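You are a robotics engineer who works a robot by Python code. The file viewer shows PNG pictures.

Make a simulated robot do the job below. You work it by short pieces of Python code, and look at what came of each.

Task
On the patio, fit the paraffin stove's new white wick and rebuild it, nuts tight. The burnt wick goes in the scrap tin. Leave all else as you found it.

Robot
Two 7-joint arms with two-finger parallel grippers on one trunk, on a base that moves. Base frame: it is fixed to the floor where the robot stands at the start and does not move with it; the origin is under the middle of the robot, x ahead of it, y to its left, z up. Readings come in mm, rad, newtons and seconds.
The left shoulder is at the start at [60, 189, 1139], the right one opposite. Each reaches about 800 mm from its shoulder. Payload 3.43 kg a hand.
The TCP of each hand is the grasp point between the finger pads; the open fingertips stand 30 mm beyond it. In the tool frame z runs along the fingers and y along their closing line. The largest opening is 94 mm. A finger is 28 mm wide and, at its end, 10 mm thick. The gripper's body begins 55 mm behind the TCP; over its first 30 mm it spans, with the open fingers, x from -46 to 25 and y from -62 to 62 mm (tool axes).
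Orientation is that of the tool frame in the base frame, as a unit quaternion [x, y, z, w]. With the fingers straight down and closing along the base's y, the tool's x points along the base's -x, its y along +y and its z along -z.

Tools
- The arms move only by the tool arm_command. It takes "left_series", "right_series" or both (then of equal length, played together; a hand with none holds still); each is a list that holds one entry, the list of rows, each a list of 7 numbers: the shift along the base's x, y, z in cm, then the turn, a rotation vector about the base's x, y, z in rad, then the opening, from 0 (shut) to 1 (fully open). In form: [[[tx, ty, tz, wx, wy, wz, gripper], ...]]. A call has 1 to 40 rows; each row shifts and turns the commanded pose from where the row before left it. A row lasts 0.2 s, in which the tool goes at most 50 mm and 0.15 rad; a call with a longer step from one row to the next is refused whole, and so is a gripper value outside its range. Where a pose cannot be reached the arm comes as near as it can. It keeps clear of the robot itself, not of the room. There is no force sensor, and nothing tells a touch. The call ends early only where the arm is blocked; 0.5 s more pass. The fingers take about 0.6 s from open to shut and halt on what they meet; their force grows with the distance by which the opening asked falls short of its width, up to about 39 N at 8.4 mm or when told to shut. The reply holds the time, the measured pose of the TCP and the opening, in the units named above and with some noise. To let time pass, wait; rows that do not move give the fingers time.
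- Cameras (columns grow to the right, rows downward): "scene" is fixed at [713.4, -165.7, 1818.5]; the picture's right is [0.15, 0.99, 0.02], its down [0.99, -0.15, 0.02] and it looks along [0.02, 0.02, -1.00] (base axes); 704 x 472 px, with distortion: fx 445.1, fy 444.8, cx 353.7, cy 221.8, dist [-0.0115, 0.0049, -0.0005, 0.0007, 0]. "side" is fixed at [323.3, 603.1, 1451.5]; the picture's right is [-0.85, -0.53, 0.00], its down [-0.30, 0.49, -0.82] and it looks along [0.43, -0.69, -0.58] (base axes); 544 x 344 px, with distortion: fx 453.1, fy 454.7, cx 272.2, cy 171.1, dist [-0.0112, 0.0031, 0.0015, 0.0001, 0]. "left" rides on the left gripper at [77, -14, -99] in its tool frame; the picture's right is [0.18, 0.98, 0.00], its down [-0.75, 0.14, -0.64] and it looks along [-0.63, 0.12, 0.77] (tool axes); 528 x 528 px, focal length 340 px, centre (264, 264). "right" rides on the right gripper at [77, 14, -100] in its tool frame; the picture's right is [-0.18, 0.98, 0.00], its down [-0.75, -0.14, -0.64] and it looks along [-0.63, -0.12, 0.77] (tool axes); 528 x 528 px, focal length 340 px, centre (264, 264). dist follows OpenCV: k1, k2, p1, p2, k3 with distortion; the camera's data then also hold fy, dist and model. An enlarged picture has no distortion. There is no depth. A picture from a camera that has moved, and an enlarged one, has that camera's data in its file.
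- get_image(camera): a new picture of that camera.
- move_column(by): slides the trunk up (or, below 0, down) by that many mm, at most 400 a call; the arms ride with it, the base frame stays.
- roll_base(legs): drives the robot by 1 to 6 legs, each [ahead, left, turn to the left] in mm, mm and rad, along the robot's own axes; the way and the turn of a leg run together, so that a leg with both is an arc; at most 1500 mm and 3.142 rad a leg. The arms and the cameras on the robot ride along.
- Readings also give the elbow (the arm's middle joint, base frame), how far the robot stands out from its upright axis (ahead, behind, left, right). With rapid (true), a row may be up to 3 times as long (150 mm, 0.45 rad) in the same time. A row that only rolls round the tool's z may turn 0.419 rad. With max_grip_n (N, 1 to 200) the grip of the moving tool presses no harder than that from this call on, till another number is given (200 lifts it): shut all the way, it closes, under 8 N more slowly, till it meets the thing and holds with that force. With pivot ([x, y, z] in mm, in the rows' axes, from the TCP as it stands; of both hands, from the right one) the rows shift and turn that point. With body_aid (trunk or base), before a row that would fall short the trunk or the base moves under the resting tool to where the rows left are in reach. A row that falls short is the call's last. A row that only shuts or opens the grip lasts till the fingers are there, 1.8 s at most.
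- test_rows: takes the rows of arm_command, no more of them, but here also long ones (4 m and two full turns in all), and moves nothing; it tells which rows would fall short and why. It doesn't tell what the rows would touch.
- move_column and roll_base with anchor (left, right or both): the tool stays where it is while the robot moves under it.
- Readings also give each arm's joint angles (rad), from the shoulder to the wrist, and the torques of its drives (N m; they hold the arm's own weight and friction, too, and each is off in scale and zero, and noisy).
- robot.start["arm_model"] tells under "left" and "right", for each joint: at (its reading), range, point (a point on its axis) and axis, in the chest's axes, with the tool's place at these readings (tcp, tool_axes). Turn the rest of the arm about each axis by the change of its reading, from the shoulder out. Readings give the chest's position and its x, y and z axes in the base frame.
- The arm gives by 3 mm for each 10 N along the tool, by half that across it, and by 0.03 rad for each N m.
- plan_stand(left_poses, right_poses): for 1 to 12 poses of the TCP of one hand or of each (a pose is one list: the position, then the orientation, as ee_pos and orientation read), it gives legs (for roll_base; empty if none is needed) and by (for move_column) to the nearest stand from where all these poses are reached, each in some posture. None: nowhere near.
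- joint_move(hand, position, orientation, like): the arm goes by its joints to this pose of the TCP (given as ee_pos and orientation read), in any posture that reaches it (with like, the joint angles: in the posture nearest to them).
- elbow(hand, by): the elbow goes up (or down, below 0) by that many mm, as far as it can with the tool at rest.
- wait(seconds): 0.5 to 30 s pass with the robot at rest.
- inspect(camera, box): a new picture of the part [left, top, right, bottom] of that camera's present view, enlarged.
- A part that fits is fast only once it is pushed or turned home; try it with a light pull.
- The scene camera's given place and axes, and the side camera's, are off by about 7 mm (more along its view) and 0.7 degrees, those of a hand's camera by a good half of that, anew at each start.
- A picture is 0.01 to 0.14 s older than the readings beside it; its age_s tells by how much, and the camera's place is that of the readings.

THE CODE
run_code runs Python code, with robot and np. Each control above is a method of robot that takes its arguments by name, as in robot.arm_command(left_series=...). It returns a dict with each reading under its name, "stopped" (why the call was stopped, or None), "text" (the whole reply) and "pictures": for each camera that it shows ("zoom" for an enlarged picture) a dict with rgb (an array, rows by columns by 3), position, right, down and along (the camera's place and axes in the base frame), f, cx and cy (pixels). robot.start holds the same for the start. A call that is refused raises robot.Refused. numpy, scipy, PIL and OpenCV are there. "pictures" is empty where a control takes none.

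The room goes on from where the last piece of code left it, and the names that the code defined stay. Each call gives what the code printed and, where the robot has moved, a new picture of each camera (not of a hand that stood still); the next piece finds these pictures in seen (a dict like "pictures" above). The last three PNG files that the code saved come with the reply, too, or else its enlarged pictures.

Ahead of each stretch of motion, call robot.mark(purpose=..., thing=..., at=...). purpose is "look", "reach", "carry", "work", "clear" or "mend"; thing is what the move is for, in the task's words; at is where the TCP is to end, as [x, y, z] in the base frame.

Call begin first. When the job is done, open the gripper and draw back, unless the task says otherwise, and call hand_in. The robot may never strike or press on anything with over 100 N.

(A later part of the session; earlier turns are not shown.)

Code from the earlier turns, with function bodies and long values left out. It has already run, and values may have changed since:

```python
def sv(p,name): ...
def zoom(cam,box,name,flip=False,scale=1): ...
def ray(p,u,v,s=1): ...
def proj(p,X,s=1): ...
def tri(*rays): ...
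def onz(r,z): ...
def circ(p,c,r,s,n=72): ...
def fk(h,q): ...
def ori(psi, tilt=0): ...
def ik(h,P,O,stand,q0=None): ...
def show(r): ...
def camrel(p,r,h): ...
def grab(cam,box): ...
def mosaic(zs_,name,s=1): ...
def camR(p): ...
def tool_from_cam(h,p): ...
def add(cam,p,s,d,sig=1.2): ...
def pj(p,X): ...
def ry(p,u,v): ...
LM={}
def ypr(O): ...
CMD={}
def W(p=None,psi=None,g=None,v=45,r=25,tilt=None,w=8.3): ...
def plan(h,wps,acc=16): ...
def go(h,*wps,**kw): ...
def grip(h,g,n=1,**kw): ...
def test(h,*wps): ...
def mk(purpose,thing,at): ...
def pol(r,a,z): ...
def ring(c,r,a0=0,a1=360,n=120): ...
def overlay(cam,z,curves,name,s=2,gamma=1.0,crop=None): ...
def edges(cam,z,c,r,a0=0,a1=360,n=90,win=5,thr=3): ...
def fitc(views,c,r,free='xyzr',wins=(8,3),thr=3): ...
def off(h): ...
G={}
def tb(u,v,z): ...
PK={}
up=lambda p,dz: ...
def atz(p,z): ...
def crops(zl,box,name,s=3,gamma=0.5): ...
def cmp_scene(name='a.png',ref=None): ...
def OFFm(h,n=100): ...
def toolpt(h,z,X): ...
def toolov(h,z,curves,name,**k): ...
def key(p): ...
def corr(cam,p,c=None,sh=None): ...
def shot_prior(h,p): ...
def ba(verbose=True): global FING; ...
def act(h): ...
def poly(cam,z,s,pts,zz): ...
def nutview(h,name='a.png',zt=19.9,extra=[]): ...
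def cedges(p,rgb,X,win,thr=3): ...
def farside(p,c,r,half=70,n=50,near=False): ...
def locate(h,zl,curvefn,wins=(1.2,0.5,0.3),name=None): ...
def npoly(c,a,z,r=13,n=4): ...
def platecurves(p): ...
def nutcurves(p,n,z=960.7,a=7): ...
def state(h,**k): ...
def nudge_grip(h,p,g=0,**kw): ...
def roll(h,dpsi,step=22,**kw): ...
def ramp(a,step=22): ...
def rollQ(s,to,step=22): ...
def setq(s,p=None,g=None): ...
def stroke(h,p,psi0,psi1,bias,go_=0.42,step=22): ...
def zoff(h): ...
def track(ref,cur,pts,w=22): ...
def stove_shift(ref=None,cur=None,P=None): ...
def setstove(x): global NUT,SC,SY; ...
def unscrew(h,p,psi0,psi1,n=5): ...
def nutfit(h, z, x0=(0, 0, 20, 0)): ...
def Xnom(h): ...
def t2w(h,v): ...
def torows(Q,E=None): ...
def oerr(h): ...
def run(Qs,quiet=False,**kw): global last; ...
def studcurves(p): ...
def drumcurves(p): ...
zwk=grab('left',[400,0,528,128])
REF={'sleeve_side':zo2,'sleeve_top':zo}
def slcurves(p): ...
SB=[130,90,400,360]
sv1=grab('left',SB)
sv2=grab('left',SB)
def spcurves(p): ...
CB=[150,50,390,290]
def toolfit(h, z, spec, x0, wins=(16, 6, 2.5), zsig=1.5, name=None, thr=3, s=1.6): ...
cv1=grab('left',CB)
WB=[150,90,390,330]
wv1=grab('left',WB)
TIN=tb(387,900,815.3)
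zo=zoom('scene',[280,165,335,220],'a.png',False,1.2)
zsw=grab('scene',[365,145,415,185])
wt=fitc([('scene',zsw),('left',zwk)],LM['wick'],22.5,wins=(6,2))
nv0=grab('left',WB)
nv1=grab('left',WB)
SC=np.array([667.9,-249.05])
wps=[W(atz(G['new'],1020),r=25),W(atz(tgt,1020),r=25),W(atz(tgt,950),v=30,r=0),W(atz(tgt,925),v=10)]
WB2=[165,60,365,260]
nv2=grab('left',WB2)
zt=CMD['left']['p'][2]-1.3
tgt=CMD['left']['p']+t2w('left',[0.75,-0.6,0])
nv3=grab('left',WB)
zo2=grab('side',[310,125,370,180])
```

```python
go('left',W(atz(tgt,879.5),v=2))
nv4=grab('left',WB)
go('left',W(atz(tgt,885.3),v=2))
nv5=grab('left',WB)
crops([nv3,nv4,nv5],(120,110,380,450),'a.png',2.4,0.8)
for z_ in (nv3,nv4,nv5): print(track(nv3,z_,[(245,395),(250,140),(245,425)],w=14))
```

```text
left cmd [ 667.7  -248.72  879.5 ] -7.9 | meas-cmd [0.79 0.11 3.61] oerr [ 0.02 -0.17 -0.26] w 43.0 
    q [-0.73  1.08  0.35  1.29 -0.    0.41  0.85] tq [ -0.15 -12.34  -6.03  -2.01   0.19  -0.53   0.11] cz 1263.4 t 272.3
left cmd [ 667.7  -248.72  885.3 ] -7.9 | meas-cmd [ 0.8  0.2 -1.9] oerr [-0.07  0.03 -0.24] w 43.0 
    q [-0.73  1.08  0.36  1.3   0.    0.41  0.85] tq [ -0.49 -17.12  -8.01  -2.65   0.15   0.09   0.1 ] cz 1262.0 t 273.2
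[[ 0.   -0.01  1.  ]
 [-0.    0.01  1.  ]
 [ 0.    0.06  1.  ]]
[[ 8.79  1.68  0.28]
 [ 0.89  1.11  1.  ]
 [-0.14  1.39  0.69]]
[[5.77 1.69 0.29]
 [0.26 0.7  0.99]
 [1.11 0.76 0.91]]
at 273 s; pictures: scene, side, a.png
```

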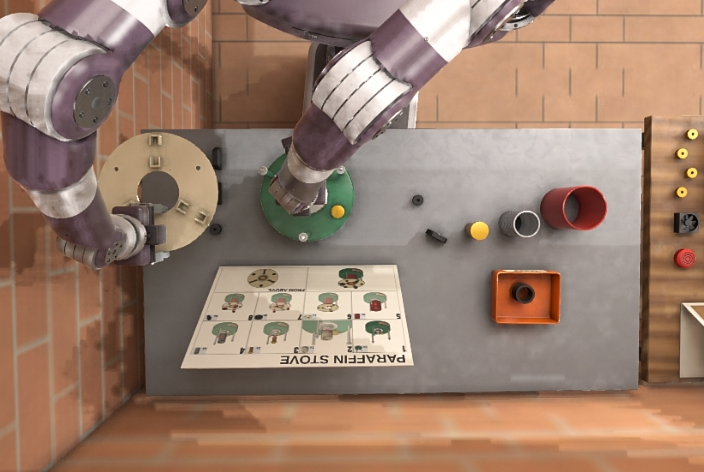

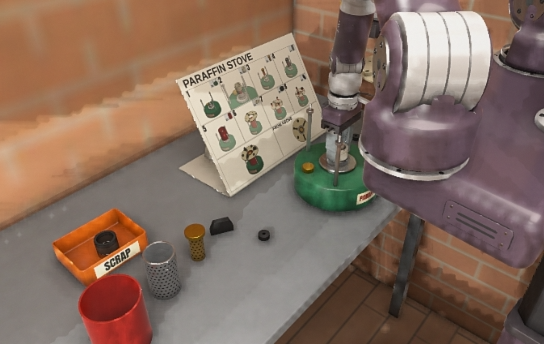

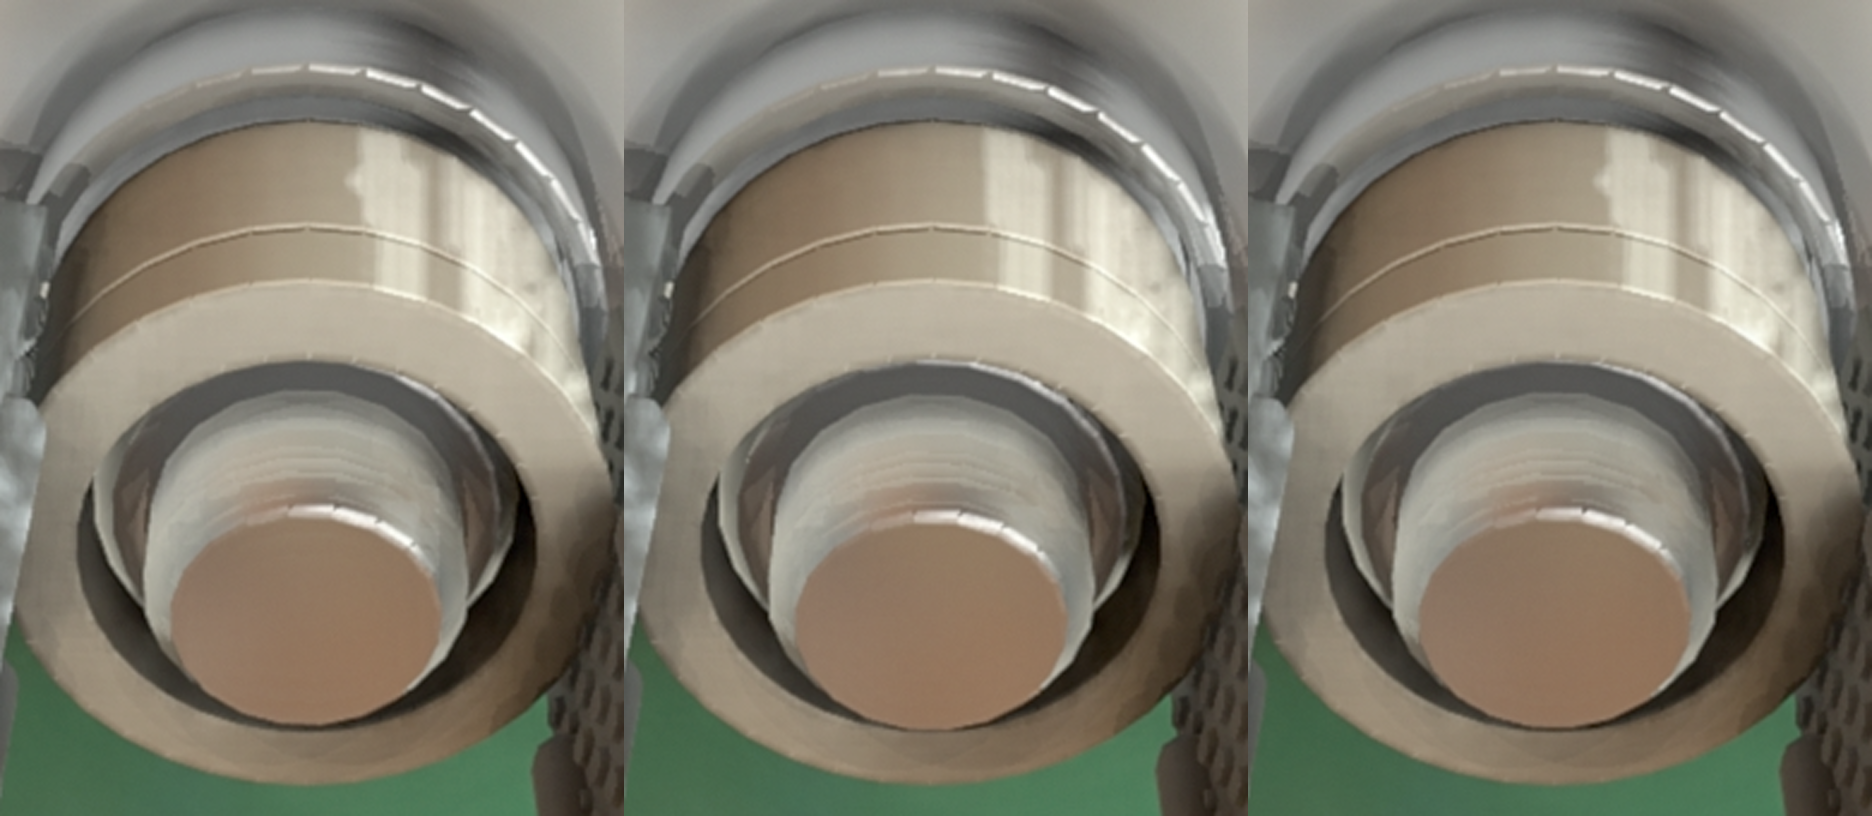

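```python
mk('clear','new white wick',atz(tgt,1010))
grip('left',0.62,quiet=True)
nv6=grab('left',WB)
TW=tgt.copy()
p=PK['spr']+t2w('left',[-0.4,-0.5,0])
wps=[W(atz(tgt,930),v=18,r=0),W(atz(tgt,1012),r=20),W(atz(p,1005),g=0.6,r=80),W(up(p,30),r=0),W(p,v=12)]
mk('reach','flame spreader',p)
go('left',*wps)
cv5=grab('left',CB)
c1=toolfit('left',cv5,[(0.5,21,95,265),(7.5,21,-50,50)],[0,0,15],name='a.png',s=1.2)
zo2=grab('side',[310,125,370,180]); zo=grab('scene',[280,165,335,220]); mosaic([REF['wick_side'],zo2],'b.png',1.5)
print(fitc([('side',zo2,(150,260)),('side',zo2,(-40,40))],[*SC,874],22.6,free='z',wins=(4,2),thr=1),fitc([('side',REF['wick_side'],(150,260)),('side',REF['wick_side'],(-40,40))],[*SC,874],22.6,free='z',wins=(4,2),thr=1))
fitc([('scene',zo)],[*SC,832.5],45,free='xyr',wins=(3,1.5));
```

```text
left cmd [808.98 119.88 847.2 ] -7.9 | meas-cmd [ 0.83  0.22 -1.34] oerr [-0.02  0.19 -0.3 ] w 56.2 
    q [ 0.25  1.05  0.5   1.38  0.    0.21 -0.14] tq [  0.46 -16.64  -6.91  -1.14   0.1   -0.02   0.08] cz 1262.7 t 278.2
in tool [ 1.43 -0.91 15.21] n 66 med px 0.23
circle [ 667.9  -249.05  874.09   22.6 ] n 180 med 0.11
circle [ 667.9  -249.05  874.33   22.6 ] n 169 med 0.1
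[ 667.9  -249.05  874.09   22.6 ] [ 667.9  -249.05  874.33   22.6 ]
circle [ 667.9  -249.25  832.5    45.04] n 87 med 0.05
at 278 s; pictures: scene, left, side, a.png, b.png
```

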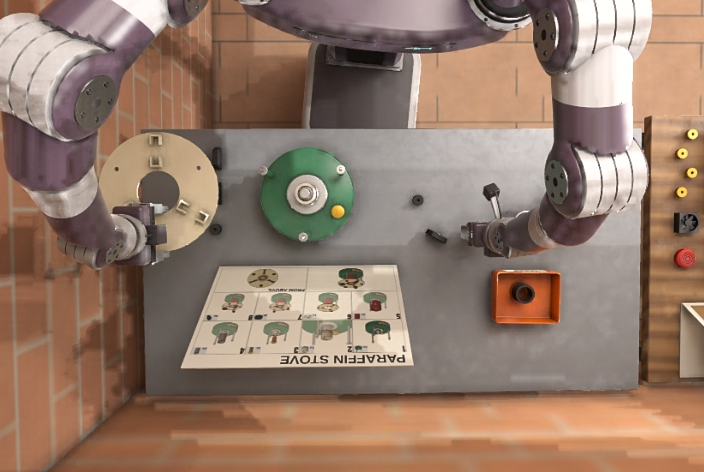

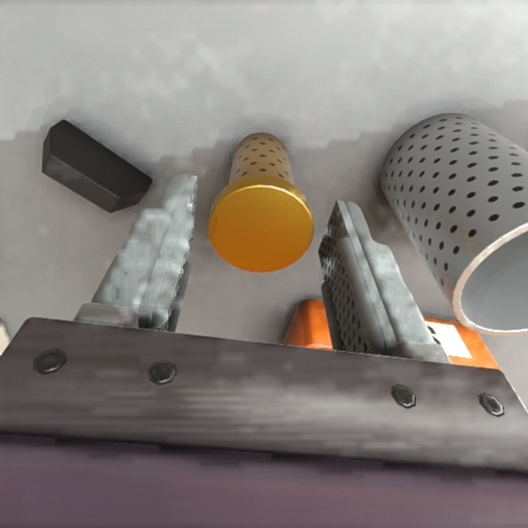

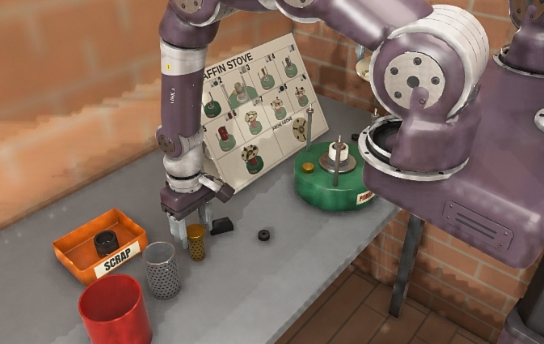

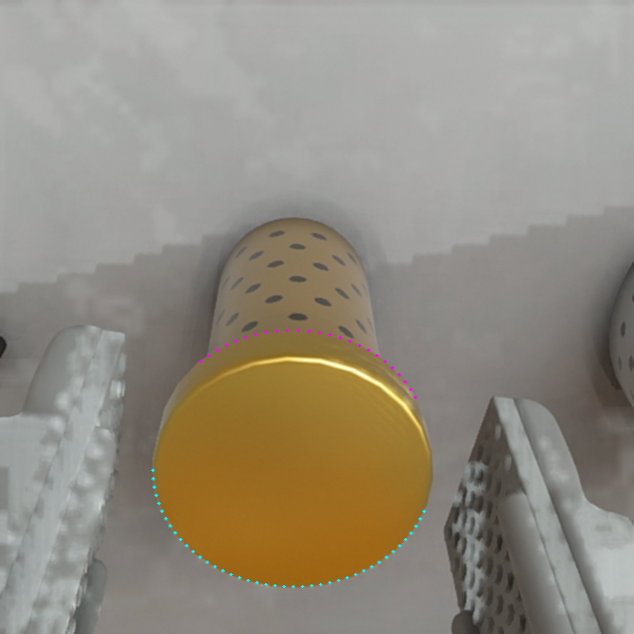

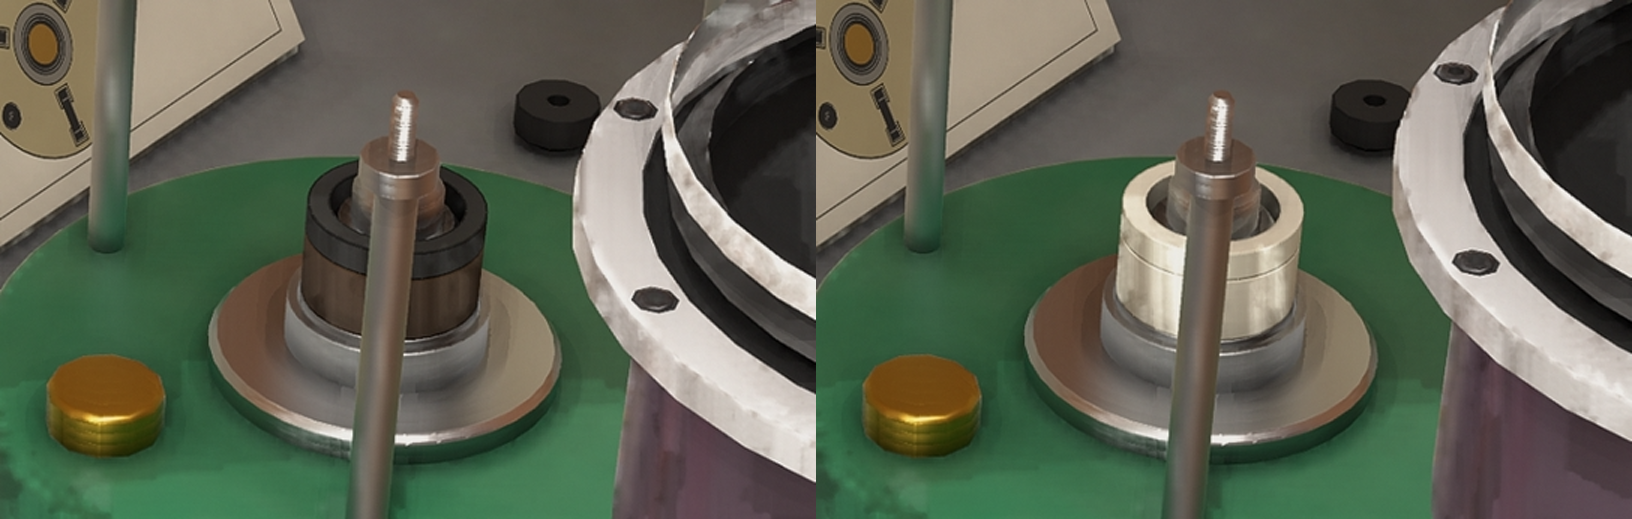

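```python
nudge_grip('left',CMD['left']['p']+t2w('left',[c1[0]-0.1,c1[1],0]))
p=CMD['left']['p']
mk('carry','flame spreader',atz(TW,959))
go('left',W(atz(p,1008),r=90),W(atz(TW,1012),r=12),W(atz(TW,978),v=10))
cv6=grab('left',CB)
c1=toolfit('left',cv6,[(0.5,21,100,260),(7.5,21,-50,50)],[0,0,15])
c0=toolfit('left',cv6,[(0,15.6,-70,70)],[0,0,c1[2]+72],wins=(5,2),zsig=0.1)
zt=CMD['left']['p'][2]-1.0
WB2=[190,60,340,210]; cv7=grab('left',WB2)
c0=toolfit('left',cv7,[(0,15.6,-70,70)],[0,0,c1[2]+72],wins=(5,2),zsig=0.1,name='c.png')
b2=toolfit('left',cv7,[(0,22.5,-100,100),(0,16.6,-80,80)],[0,0,zt-874.2],name='a.png',wins=(6,2),zsig=0.1)
b3=toolfit('left',cv6,[(0,45,-110,110)],[0,0,zt-832.5],wins=(5,2),zsig=0.1)
zo2=zoom('side',[310,110,370,165],'b.png',False,1.6)
```

```text
left cmd [807.54 119.16 847.2 ] -7.9 | meas-cmd [ 1.63  0.44 -1.22] oerr [-0.08 -0.01 -0.32] w 39.7 
    q [ 0.25  1.05  0.51  1.38 -0.01  0.2  -0.13] tq [ -0.79 -15.65  -6.05  -0.98   0.17   0.01   0.04] cz 1262.7 t 279.9
left cmd [ 667.7  -248.72  978.  ] -7.9 | meas-cmd [ 0.31  1.8  -1.11] oerr [-0.14  0.03 -0.3 ] w 39.7 
    q [-0.73  0.81  0.39  1.41 -0.    0.53  0.85] tq [ -0.56 -16.75  -8.87  -3.18   0.13   0.12   0.16] cz 1262.2 t 284.7
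in tool [ 0.53  0.01 15.15] n 60 med px 0.23
in tool [ 0.28 -0.04 87.15] n 34 med px 0.17
in tool [ 0.25 -0.03 87.15] n 34 med px 0.2
in tool [ -0.17   0.03 102.8 ] n 83 med px 0.25
in tool [ -0.07  -0.36 144.49] n 53 med px 0.36
at 285 s; pictures: scene, left, side, c.png, a.png, b.png
```

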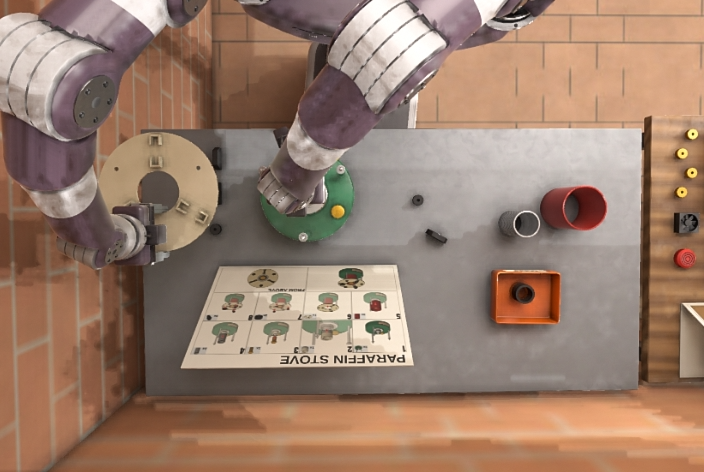

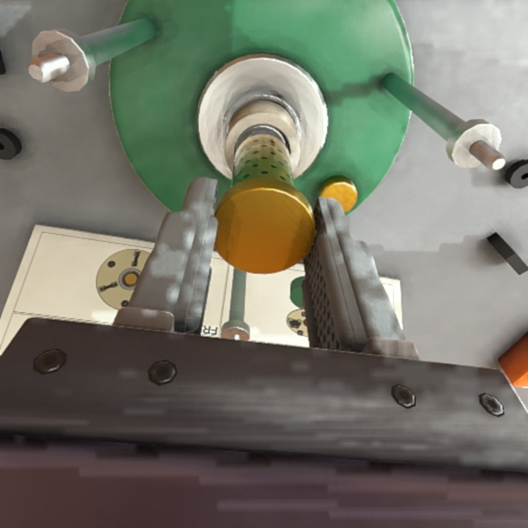

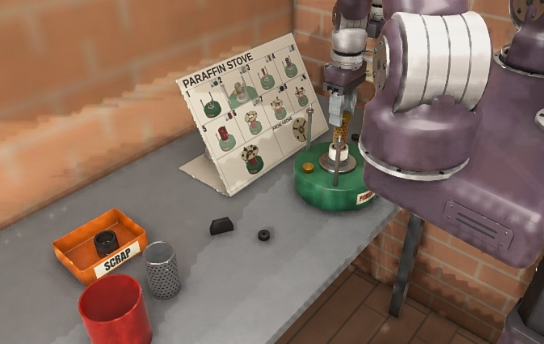

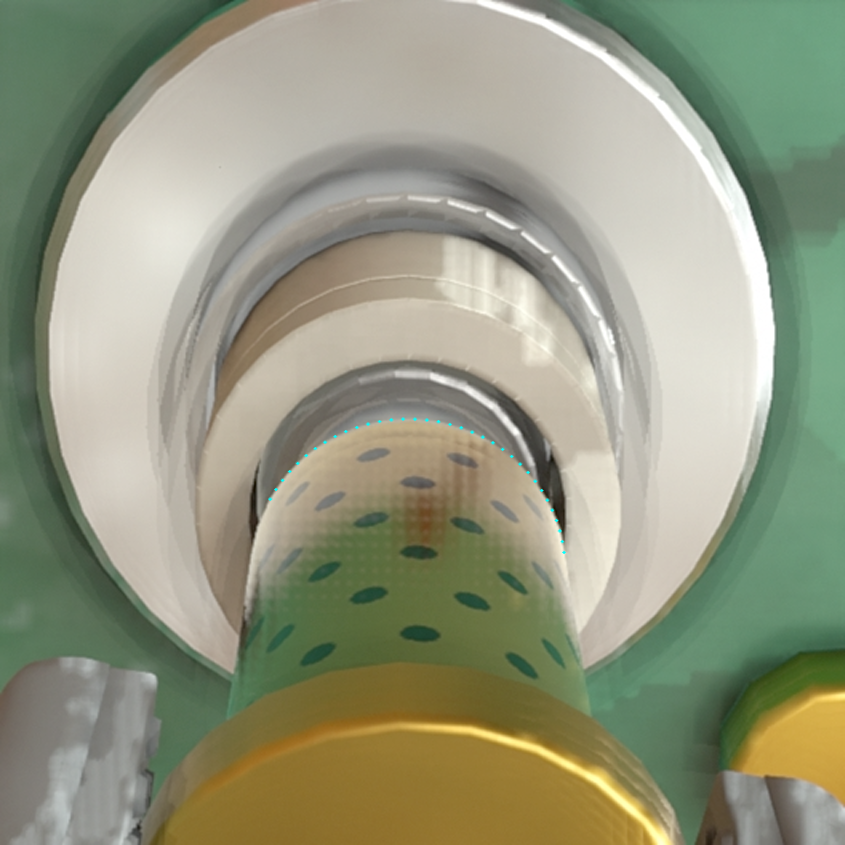

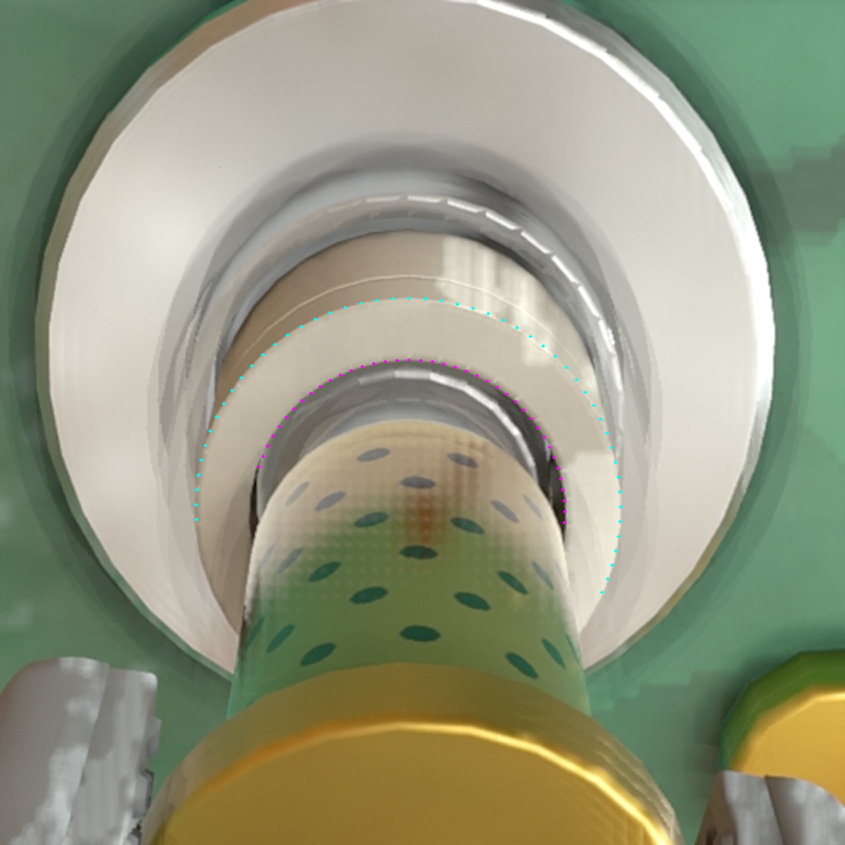

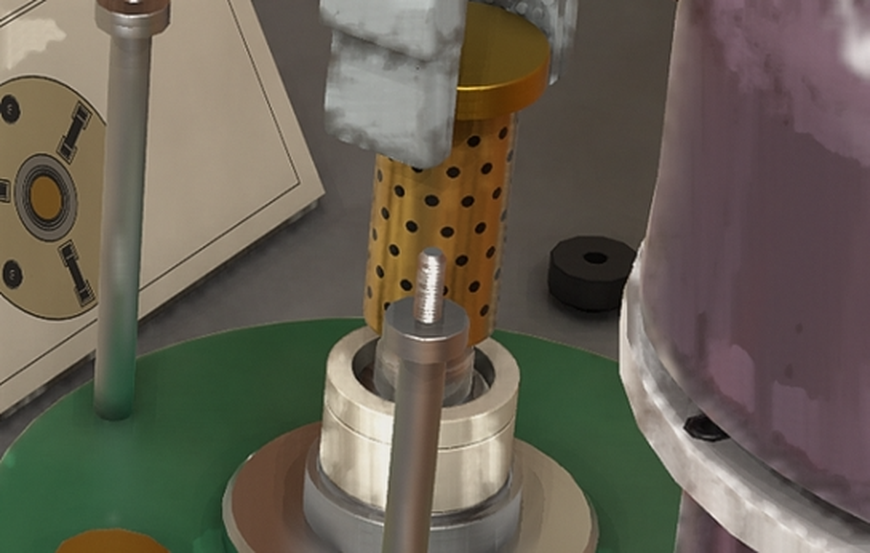

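```python
tgt=CMD['left']['p']+t2w('left',[-0.4,-0.1,0])
mk('work','flame spreader',atz(tgt,958))
go('left',W(up(tgt,-1),v=2,r=0),W(atz(tgt,958.3),v=3))
SS=[310,108,370,168]
s0=grab('side',SS); h0=grab('left',CB)
ok=zoff('left')<0.6
print('ok',ok)
if ok:
    go('left',W(atz(tgt,954),v=2)); s1=grab('side',SS); h1=grab('left',CB)
    go('left',W(atz(tgt,959.3),v=2)); s2=grab('side',SS); h2=grab('left',CB)
    for s_ in (s0,s1,s2): fitc([('side',s_,(140,230))],[*SC,934],21,free='z',wins=(4,2),thr=1)
    crops([cv1,h0,h1,h2],(130,100,390,510),'a.png',1.8,0.8)
    mosaic([s0,s1,s2],'b.png',1.1)
```

```text
left cmd [ 668.08 -248.87  958.3 ] -7.9 | meas-cmd [ 1.28 -0.3  -0.38] oerr [-0.12  0.01 -0.25] w 39.7 
    q [-0.73  0.85  0.4   1.38 -0.    0.51  0.85] tq [  0.2  -14.93  -7.64  -3.25   0.16  -0.04   0.04] cz 1262.2 t 286.5
ok True
left cmd [ 668.08 -248.87  954.  ] -7.9 | meas-cmd [ 1.4  -0.33  3.89] oerr [-0.11  0.02 -0.25] w 39.7 
    q [-0.73  0.85  0.4   1.38  0.    0.51  0.85] tq [ -0.07 -11.35  -6.18  -2.32   0.19  -0.34   0.15] cz 1262.4 t 287.3
left cmd [ 668.08 -248.87  959.3 ] -7.9 | meas-cmd [ 1.36 -0.24 -1.19] oerr [-0.12  0.01 -0.26] w 39.7 
    q [-0.73  0.85  0.4   1.39 -0.    0.51  0.85] tq [ -0.19 -16.33  -8.38  -2.96   0.04   0.14   0.1 ] cz 1262.0 t 288.1
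circle [ 667.9  -249.05  934.56   21.  ] n 76 med 0.13
circle [ 667.9  -249.05  934.64   21.  ] n 71 med 0.11
circle [ 667.9  -249.05  934.71   21.  ] n 69 med 0.11
at 288 s; pictures: scene, left, side, a.png, b.png
```

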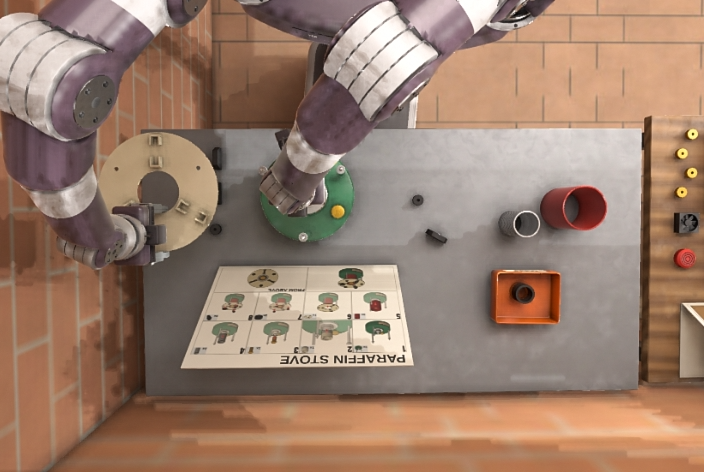

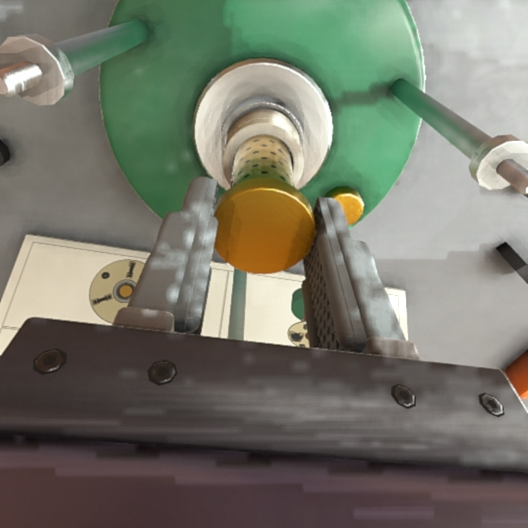

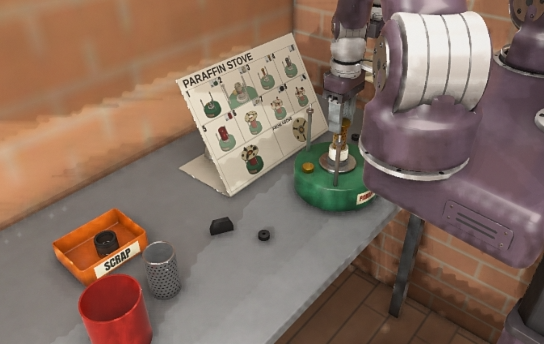

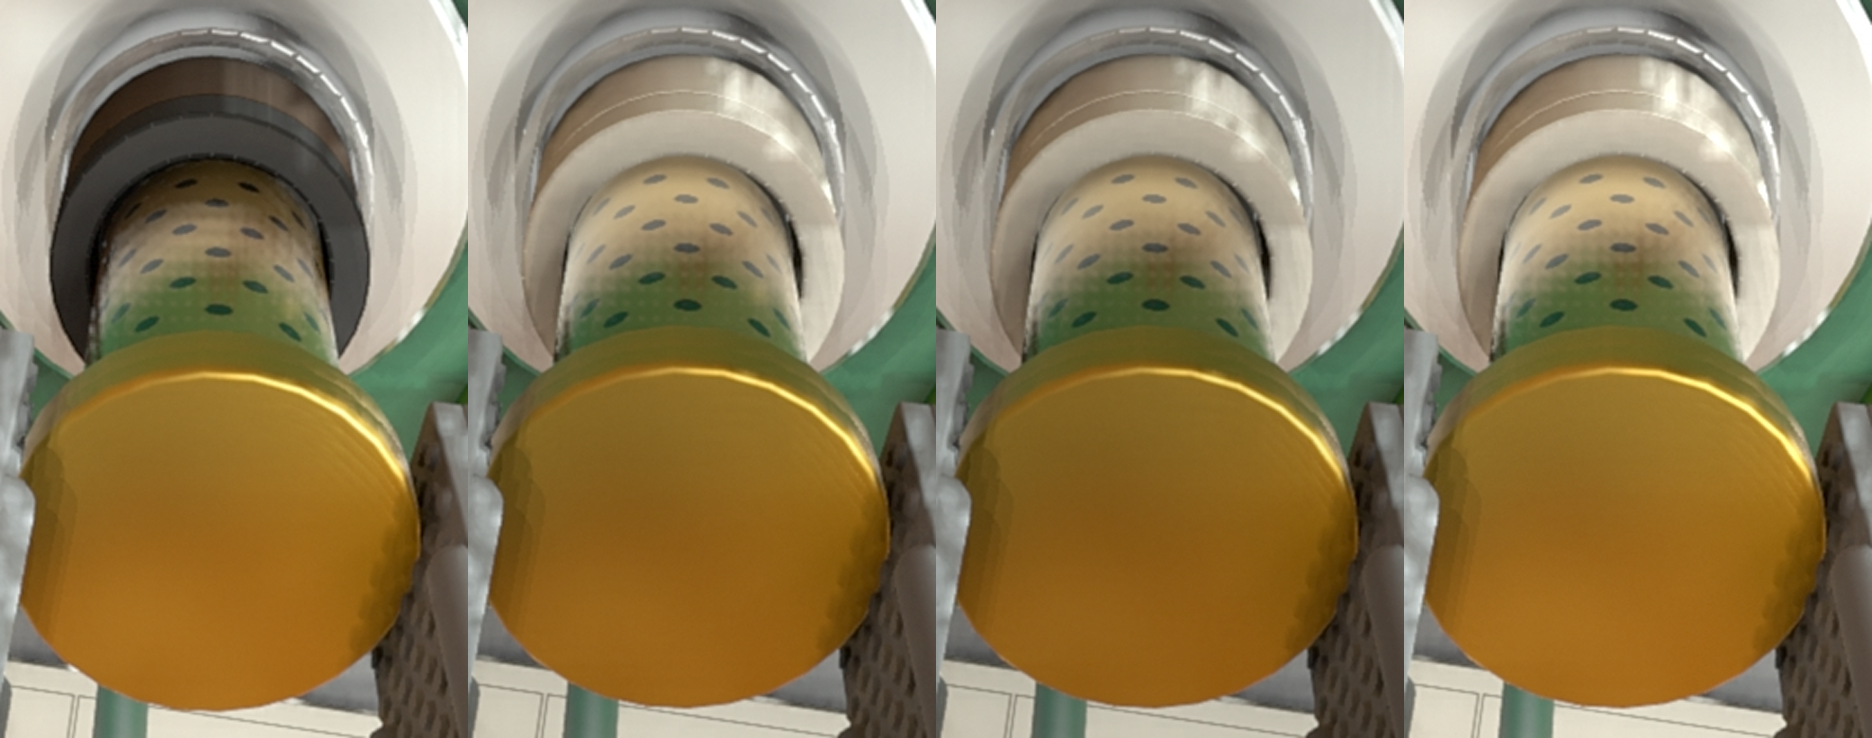

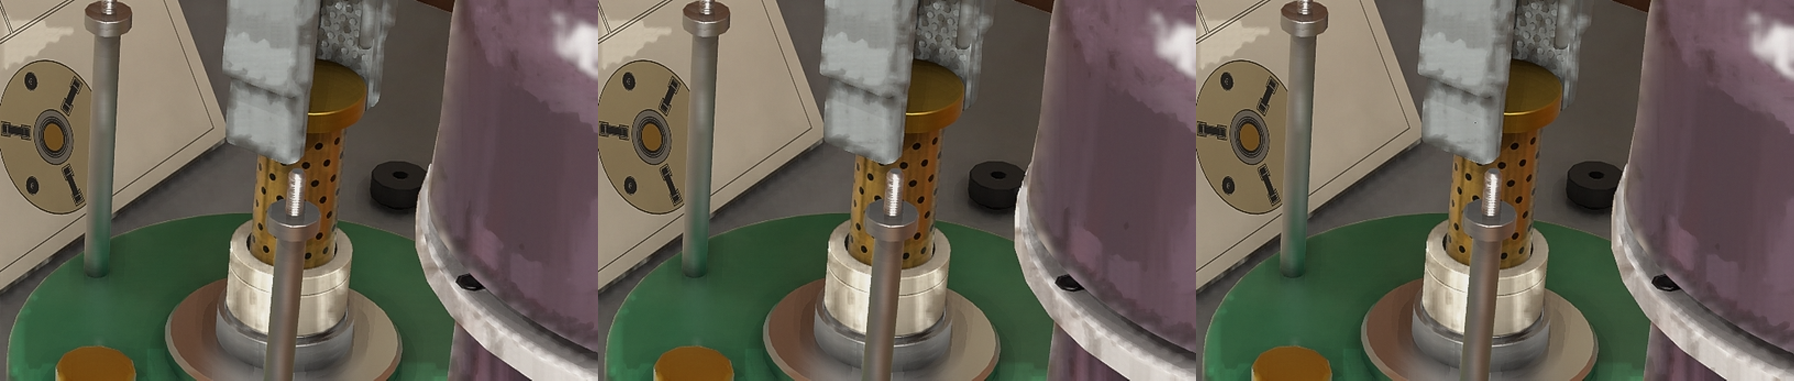

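```python
mk('clear','flame spreader',atz(tgt,1010))
grip('left',0.6,quiet=True)
TS=tgt.copy()
p=PK['sleeve']+[-1.4,-0.3,-1.5]
wps=[W(up(tgt,25),v=18,r=0),W(atz(tgt,1012),r=15),W(atz(p,1005),g=0.76,r=80),W(up(p,35),r=0),W(p,v=12)]
mk('reach','perforated sleeve',p)
go('left',*wps)
sv5=grab('left',SB)
SLS=[(0,29.4,105,255),(0,26.4,-60,60)]
toolfit('left',sv1,[(0,29.4,-60,60),(0,26.4,-60,60),(0,29.4,100,125),(0,29.4,235,260)],[0,0,7])
toolfit('left',sv2,SLS,[0,0,7])
c1=toolfit('left',sv5,SLS,[0,0,7],name='a.png',s=1.2)
zo2=grab('side',[300,108,380,185]); mosaic([REF['spr_side'],zo2],'b.png',1.5)
for s_ in (REF['spr_side'],zo2): fitc([('side',s_,(200,380))],[*SC,942],21,free='z',wins=(4,2),thr=1)
```

```text
left cmd [806.78 216.3  865.1 ] -7.9 | meas-cmd [ 1.76 -0.93 -0.2 ] oerr [-0.02  0.07 -0.26] w 71.0 
    q [ 0.49  1.02  0.47  1.4   0.    0.25 -0.38] tq [ -0.28 -16.51  -7.02  -1.54   0.13   0.01   0.05] cz 1262.7 t 293.2
in tool [0.34 0.05 7.  ] n 80 med px 0.26
in tool [0.2  0.07 7.17] n 67 med px 0.25
in tool [0.63 1.35 9.42] n 59 med px 0.3
circle [ 667.9  -249.05  941.95   21.  ] n 87 med 0.15
circle [ 667.9  -249.05  941.83   21.  ] n 90 med 0.2
at 293 s; pictures: scene, left, side, a.png, b.png
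```

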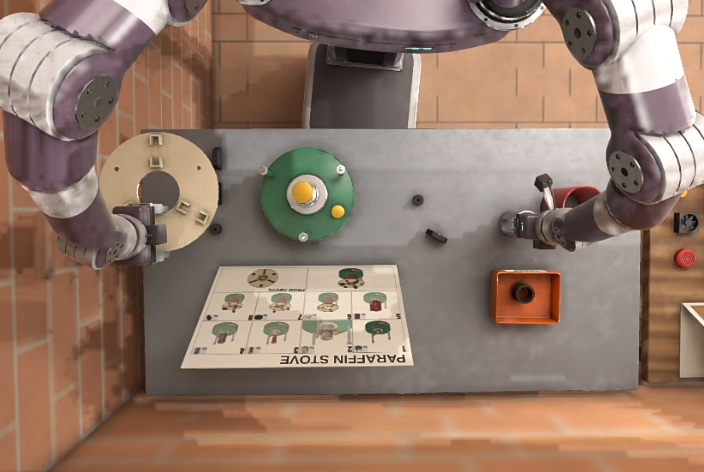

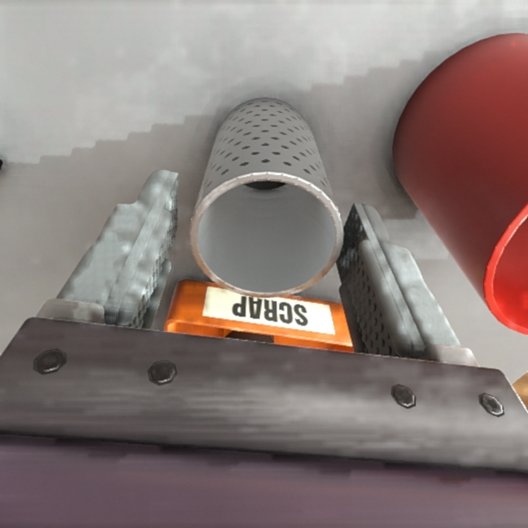

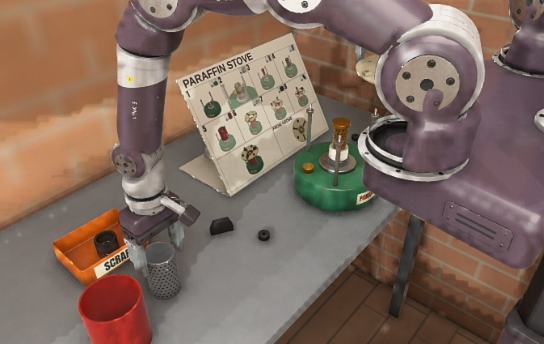

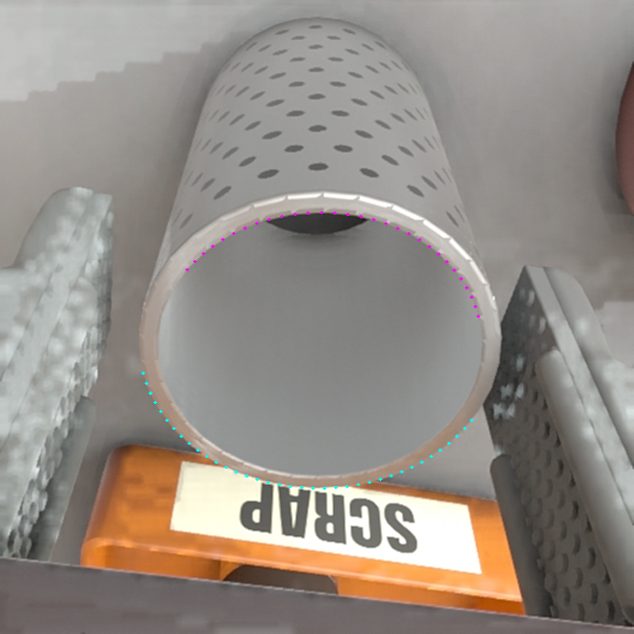

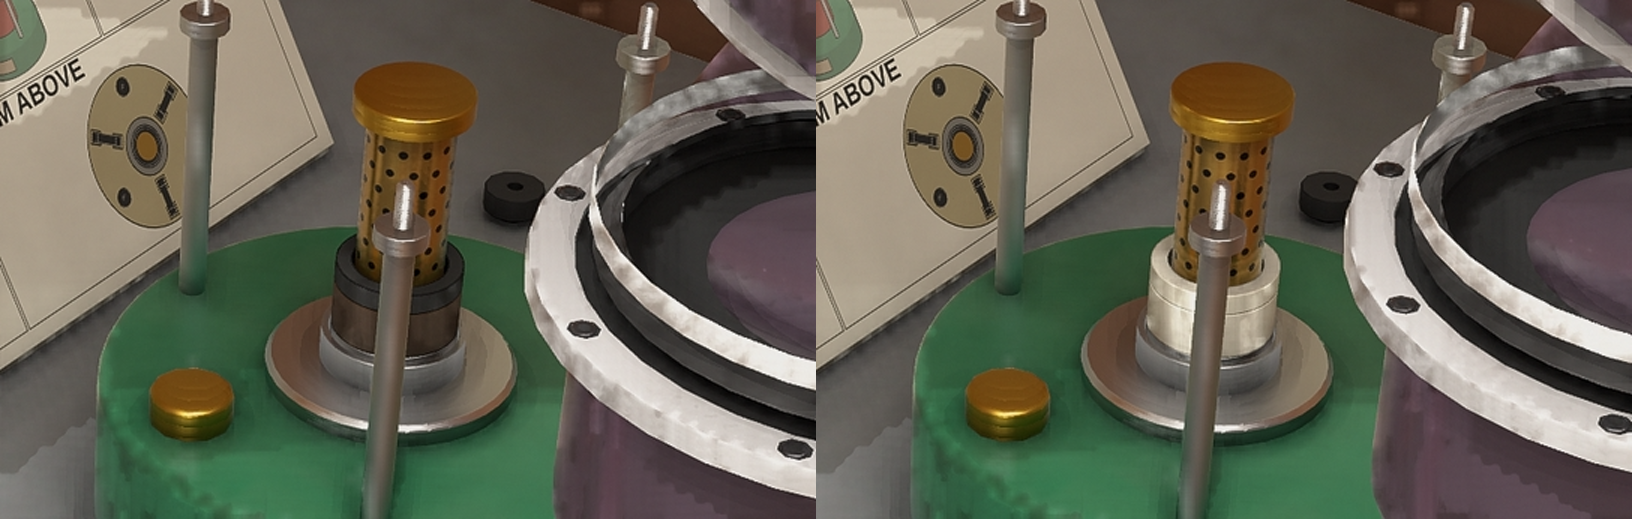

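```python
nudge_grip('left',CMD['left']['p']+t2w('left',[0.4,1.35,2.2]))
p=CMD['left']['p']
mk('carry','perforated sleeve',atz(TS,939))
go('left',W(atz(p,1082),r=110),W(atz(TS,1088),r=15),W(atz(TS,1040),v=14,r=0),W(atz(TS,959),v=18))
sv6=grab('left',SB); WB2=[180,40,350,210]; sv7=grab('left',WB2)
c1=toolfit('left',sv6,[(0,29.4,-60,60),(0,26.4,-60,60),(0,29.4,100,260)],[0,0,7])
zt=CMD['left']['p'][2]-1.0
for z_,b_ in ((sv1,SB),(sv6,SB)):
    toolfit('left',z_,[(0,29.4,-55,55)],[0,0,104],wins=(5,2),zsig=0.1,thr=1)
toolfit('left',sv1,[(0,45,-110,110)],[0,0,938.4-832.5],wins=(5,2),zsig=0.1)
b3=toolfit('left',sv7,[(0,45,-110,110)],[0,0,zt-832.5],wins=(5,2),zsig=0.1,name='a.png')
zo2=zoom('side',[310,125,370,180],'b.png',False,1.6)
mosaic([sv2,sv6],'c.png',1.3)
```

```text
left cmd [806.57 217.69 862.9 ] -7.9 | meas-cmd [ 1.39 -1.19  0.4 ] oerr [-0.15  0.12 -0.3 ] w 57.6 
    q [ 0.49  1.02  0.47  1.39 -0.01  0.25 -0.38] tq [ -0.7  -14.77  -6.88  -1.89   0.12   0.18   0.07] cz 1262.7 t 294.8
left cmd [ 668.08 -248.87  959.  ] -7.9 | meas-cmd [ 1.47  0.13 -0.9 ] oerr [ 0.05 -0.04 -0.27] w 57.6 
    q [-0.73  0.85  0.4   1.39 -0.    0.5   0.85] tq [  0.16 -16.91  -8.49  -2.98   0.09   0.13   0.02] cz 1262.2 t 301.0
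in tool [0.63 0.06 7.42] n 98 med px 0.25
in tool [ -0.51  -0.3  104.  ] n 25 med px 0.5
in tool [  0.37   0.01 104.  ] n 22 med px 0.16
in tool [ -0.27  -0.69 105.9 ] n 30 med px 0.26
in tool [  1.01   0.53 125.49] n 54 med px 0.36
at 301 s; pictures: scene, left, side, a.png, b.png, c.png
```

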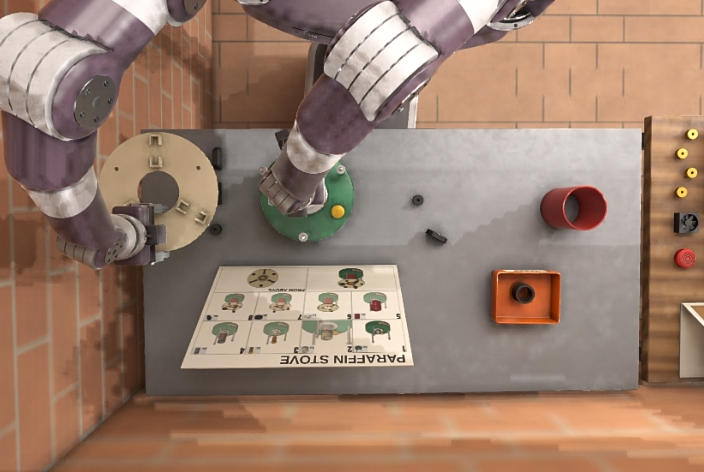

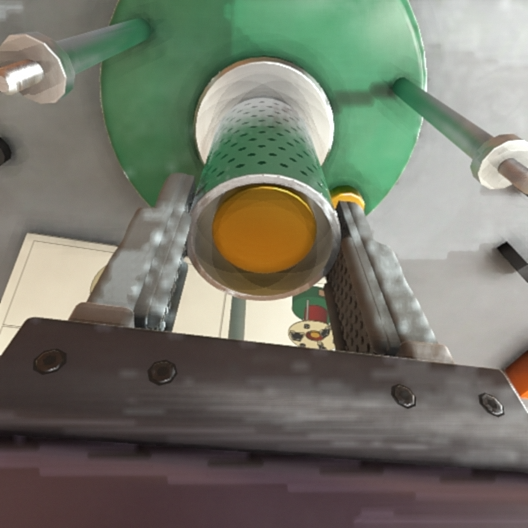

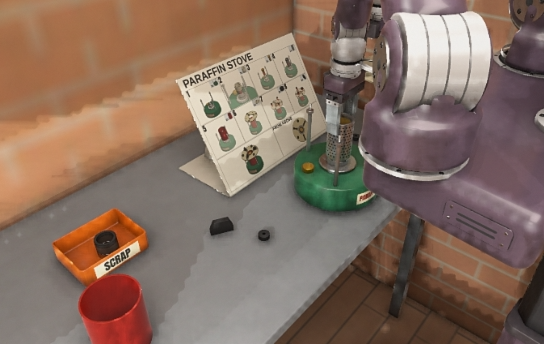

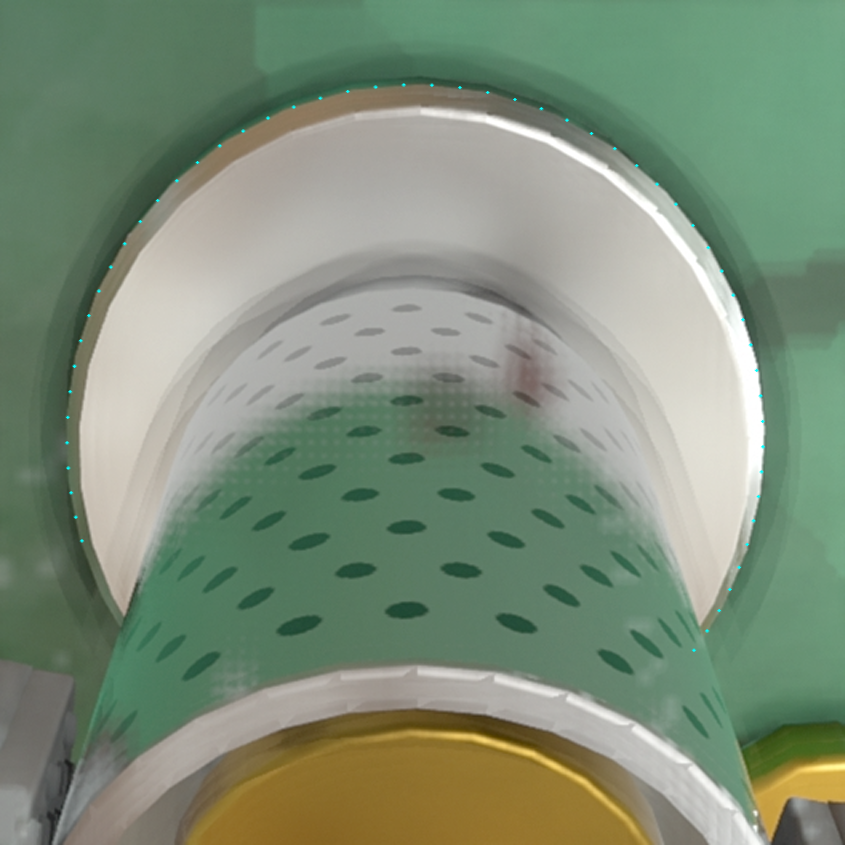

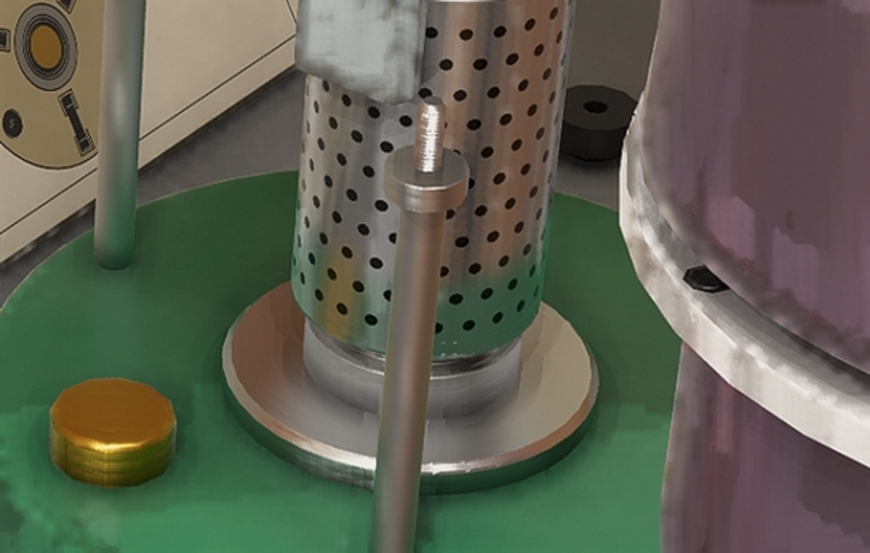

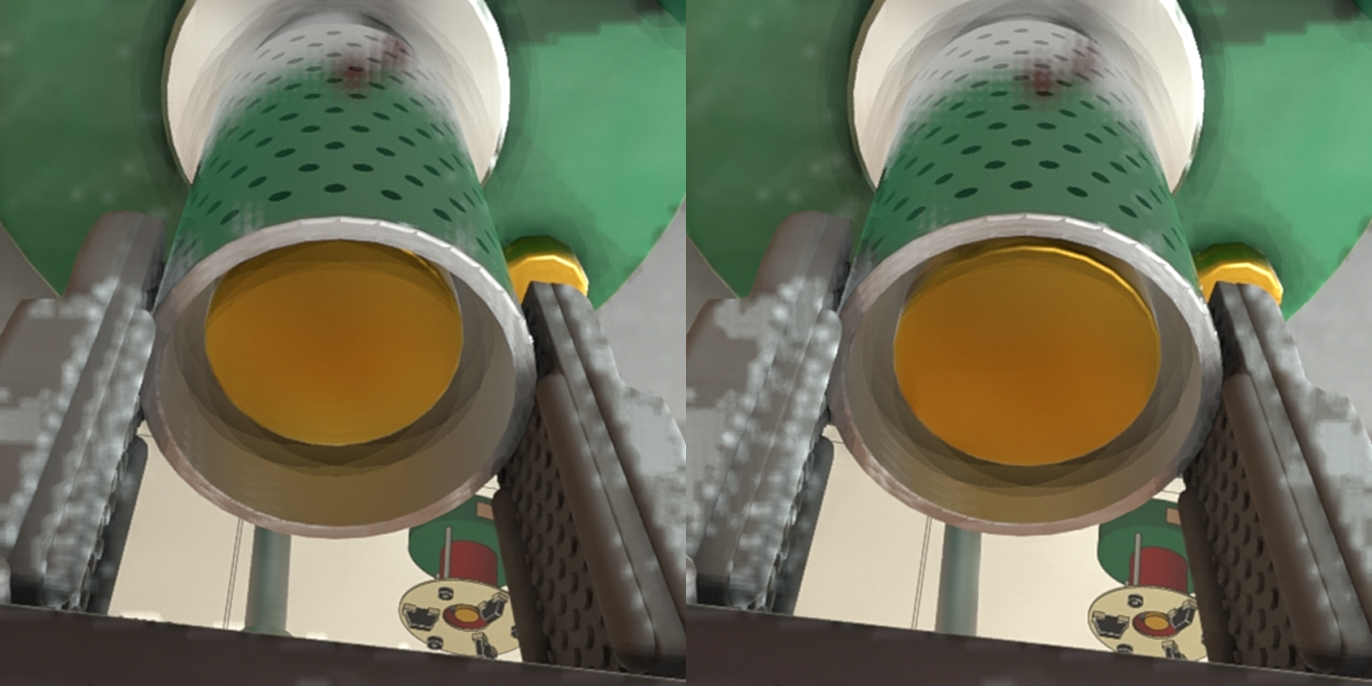

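```python
tgt=CMD['left']['p']+t2w('left',[0.5,0.8,0])
mk('work','perforated sleeve',atz(tgt,939))
go('left',W(up(tgt,-1),v=2,r=0),W(atz(tgt,939.6),v=3))
SS=[305,108,375,178]
s0=grab('side',SS); h0=grab('left',SB)
ok=zoff('left')<0.8
print('ok',ok)
if ok:
    go('left',W(atz(tgt,935.3),v=2)); s1=grab('side',SS); h1=grab('left',SB)
    go('left',W(atz(tgt,941.3),v=2)); s2=grab('side',SS); h2=grab('left',SB)
    for s_ in (REF['sleeve_side'],s0,s1,s2): fitc([('side',s_,(150,250))],[*SC,931],29.4,free='z',wins=(3,1.5),thr=1)
    crops([sv1,h0,h1,h2],(130,0,390,460),'a.png',1.8,0.8)
    mosaic([s0,s1,s2],'b.png',1.1)
```

```text
left cmd [ 667.69 -248.01  939.6 ] -7.9 | meas-cmd [ 1.39 -0.69  0.12] oerr [ 0.03 -0.14 -0.29] w 57.6 
    q [-0.73  0.9   0.41  1.36 -0.    0.48  0.85] tq [ -0.22 -17.51  -8.16  -2.71   0.16  -0.1    0.07] cz 1262.2 t 302.8
ok True
left cmd [ 667.69 -248.01  935.3 ] -7.9 | meas-cmd [ 1.07 -1.18  3.56] oerr [-0.03 -0.1  -0.32] w 57.6 
    q [-0.73  0.9   0.41  1.35 -0.01  0.48  0.85] tq [ -1.05 -12.16  -5.75  -1.98   0.49  -0.09   0.09] cz 1262.4 t 303.6
left cmd [ 667.69 -248.01  941.3 ] -7.9 | meas-cmd [ 0.18 -0.01 -0.38] oerr [-0.01 -0.11 -0.29] w 57.6 
    q [-0.73  0.89  0.41  1.36 -0.    0.48  0.85] tq [  0.53 -16.65  -8.51  -2.9    0.14   0.06   0.02] cz 1262.2 t 304.5
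circle [ 667.9  -249.05  930.48   29.4 ] n 80 med 0.11
circle [ 667.9  -249.05  931.52   29.4 ] n 38 med 0.21
circle [ 667.9  -249.05  930.64   29.4 ] n 57 med 0.19
circle [ 667.9  -249.05  930.94   29.4 ] n 16 med 0.13
at 305 s; pictures: scene, left, side, a.png, b.png
```

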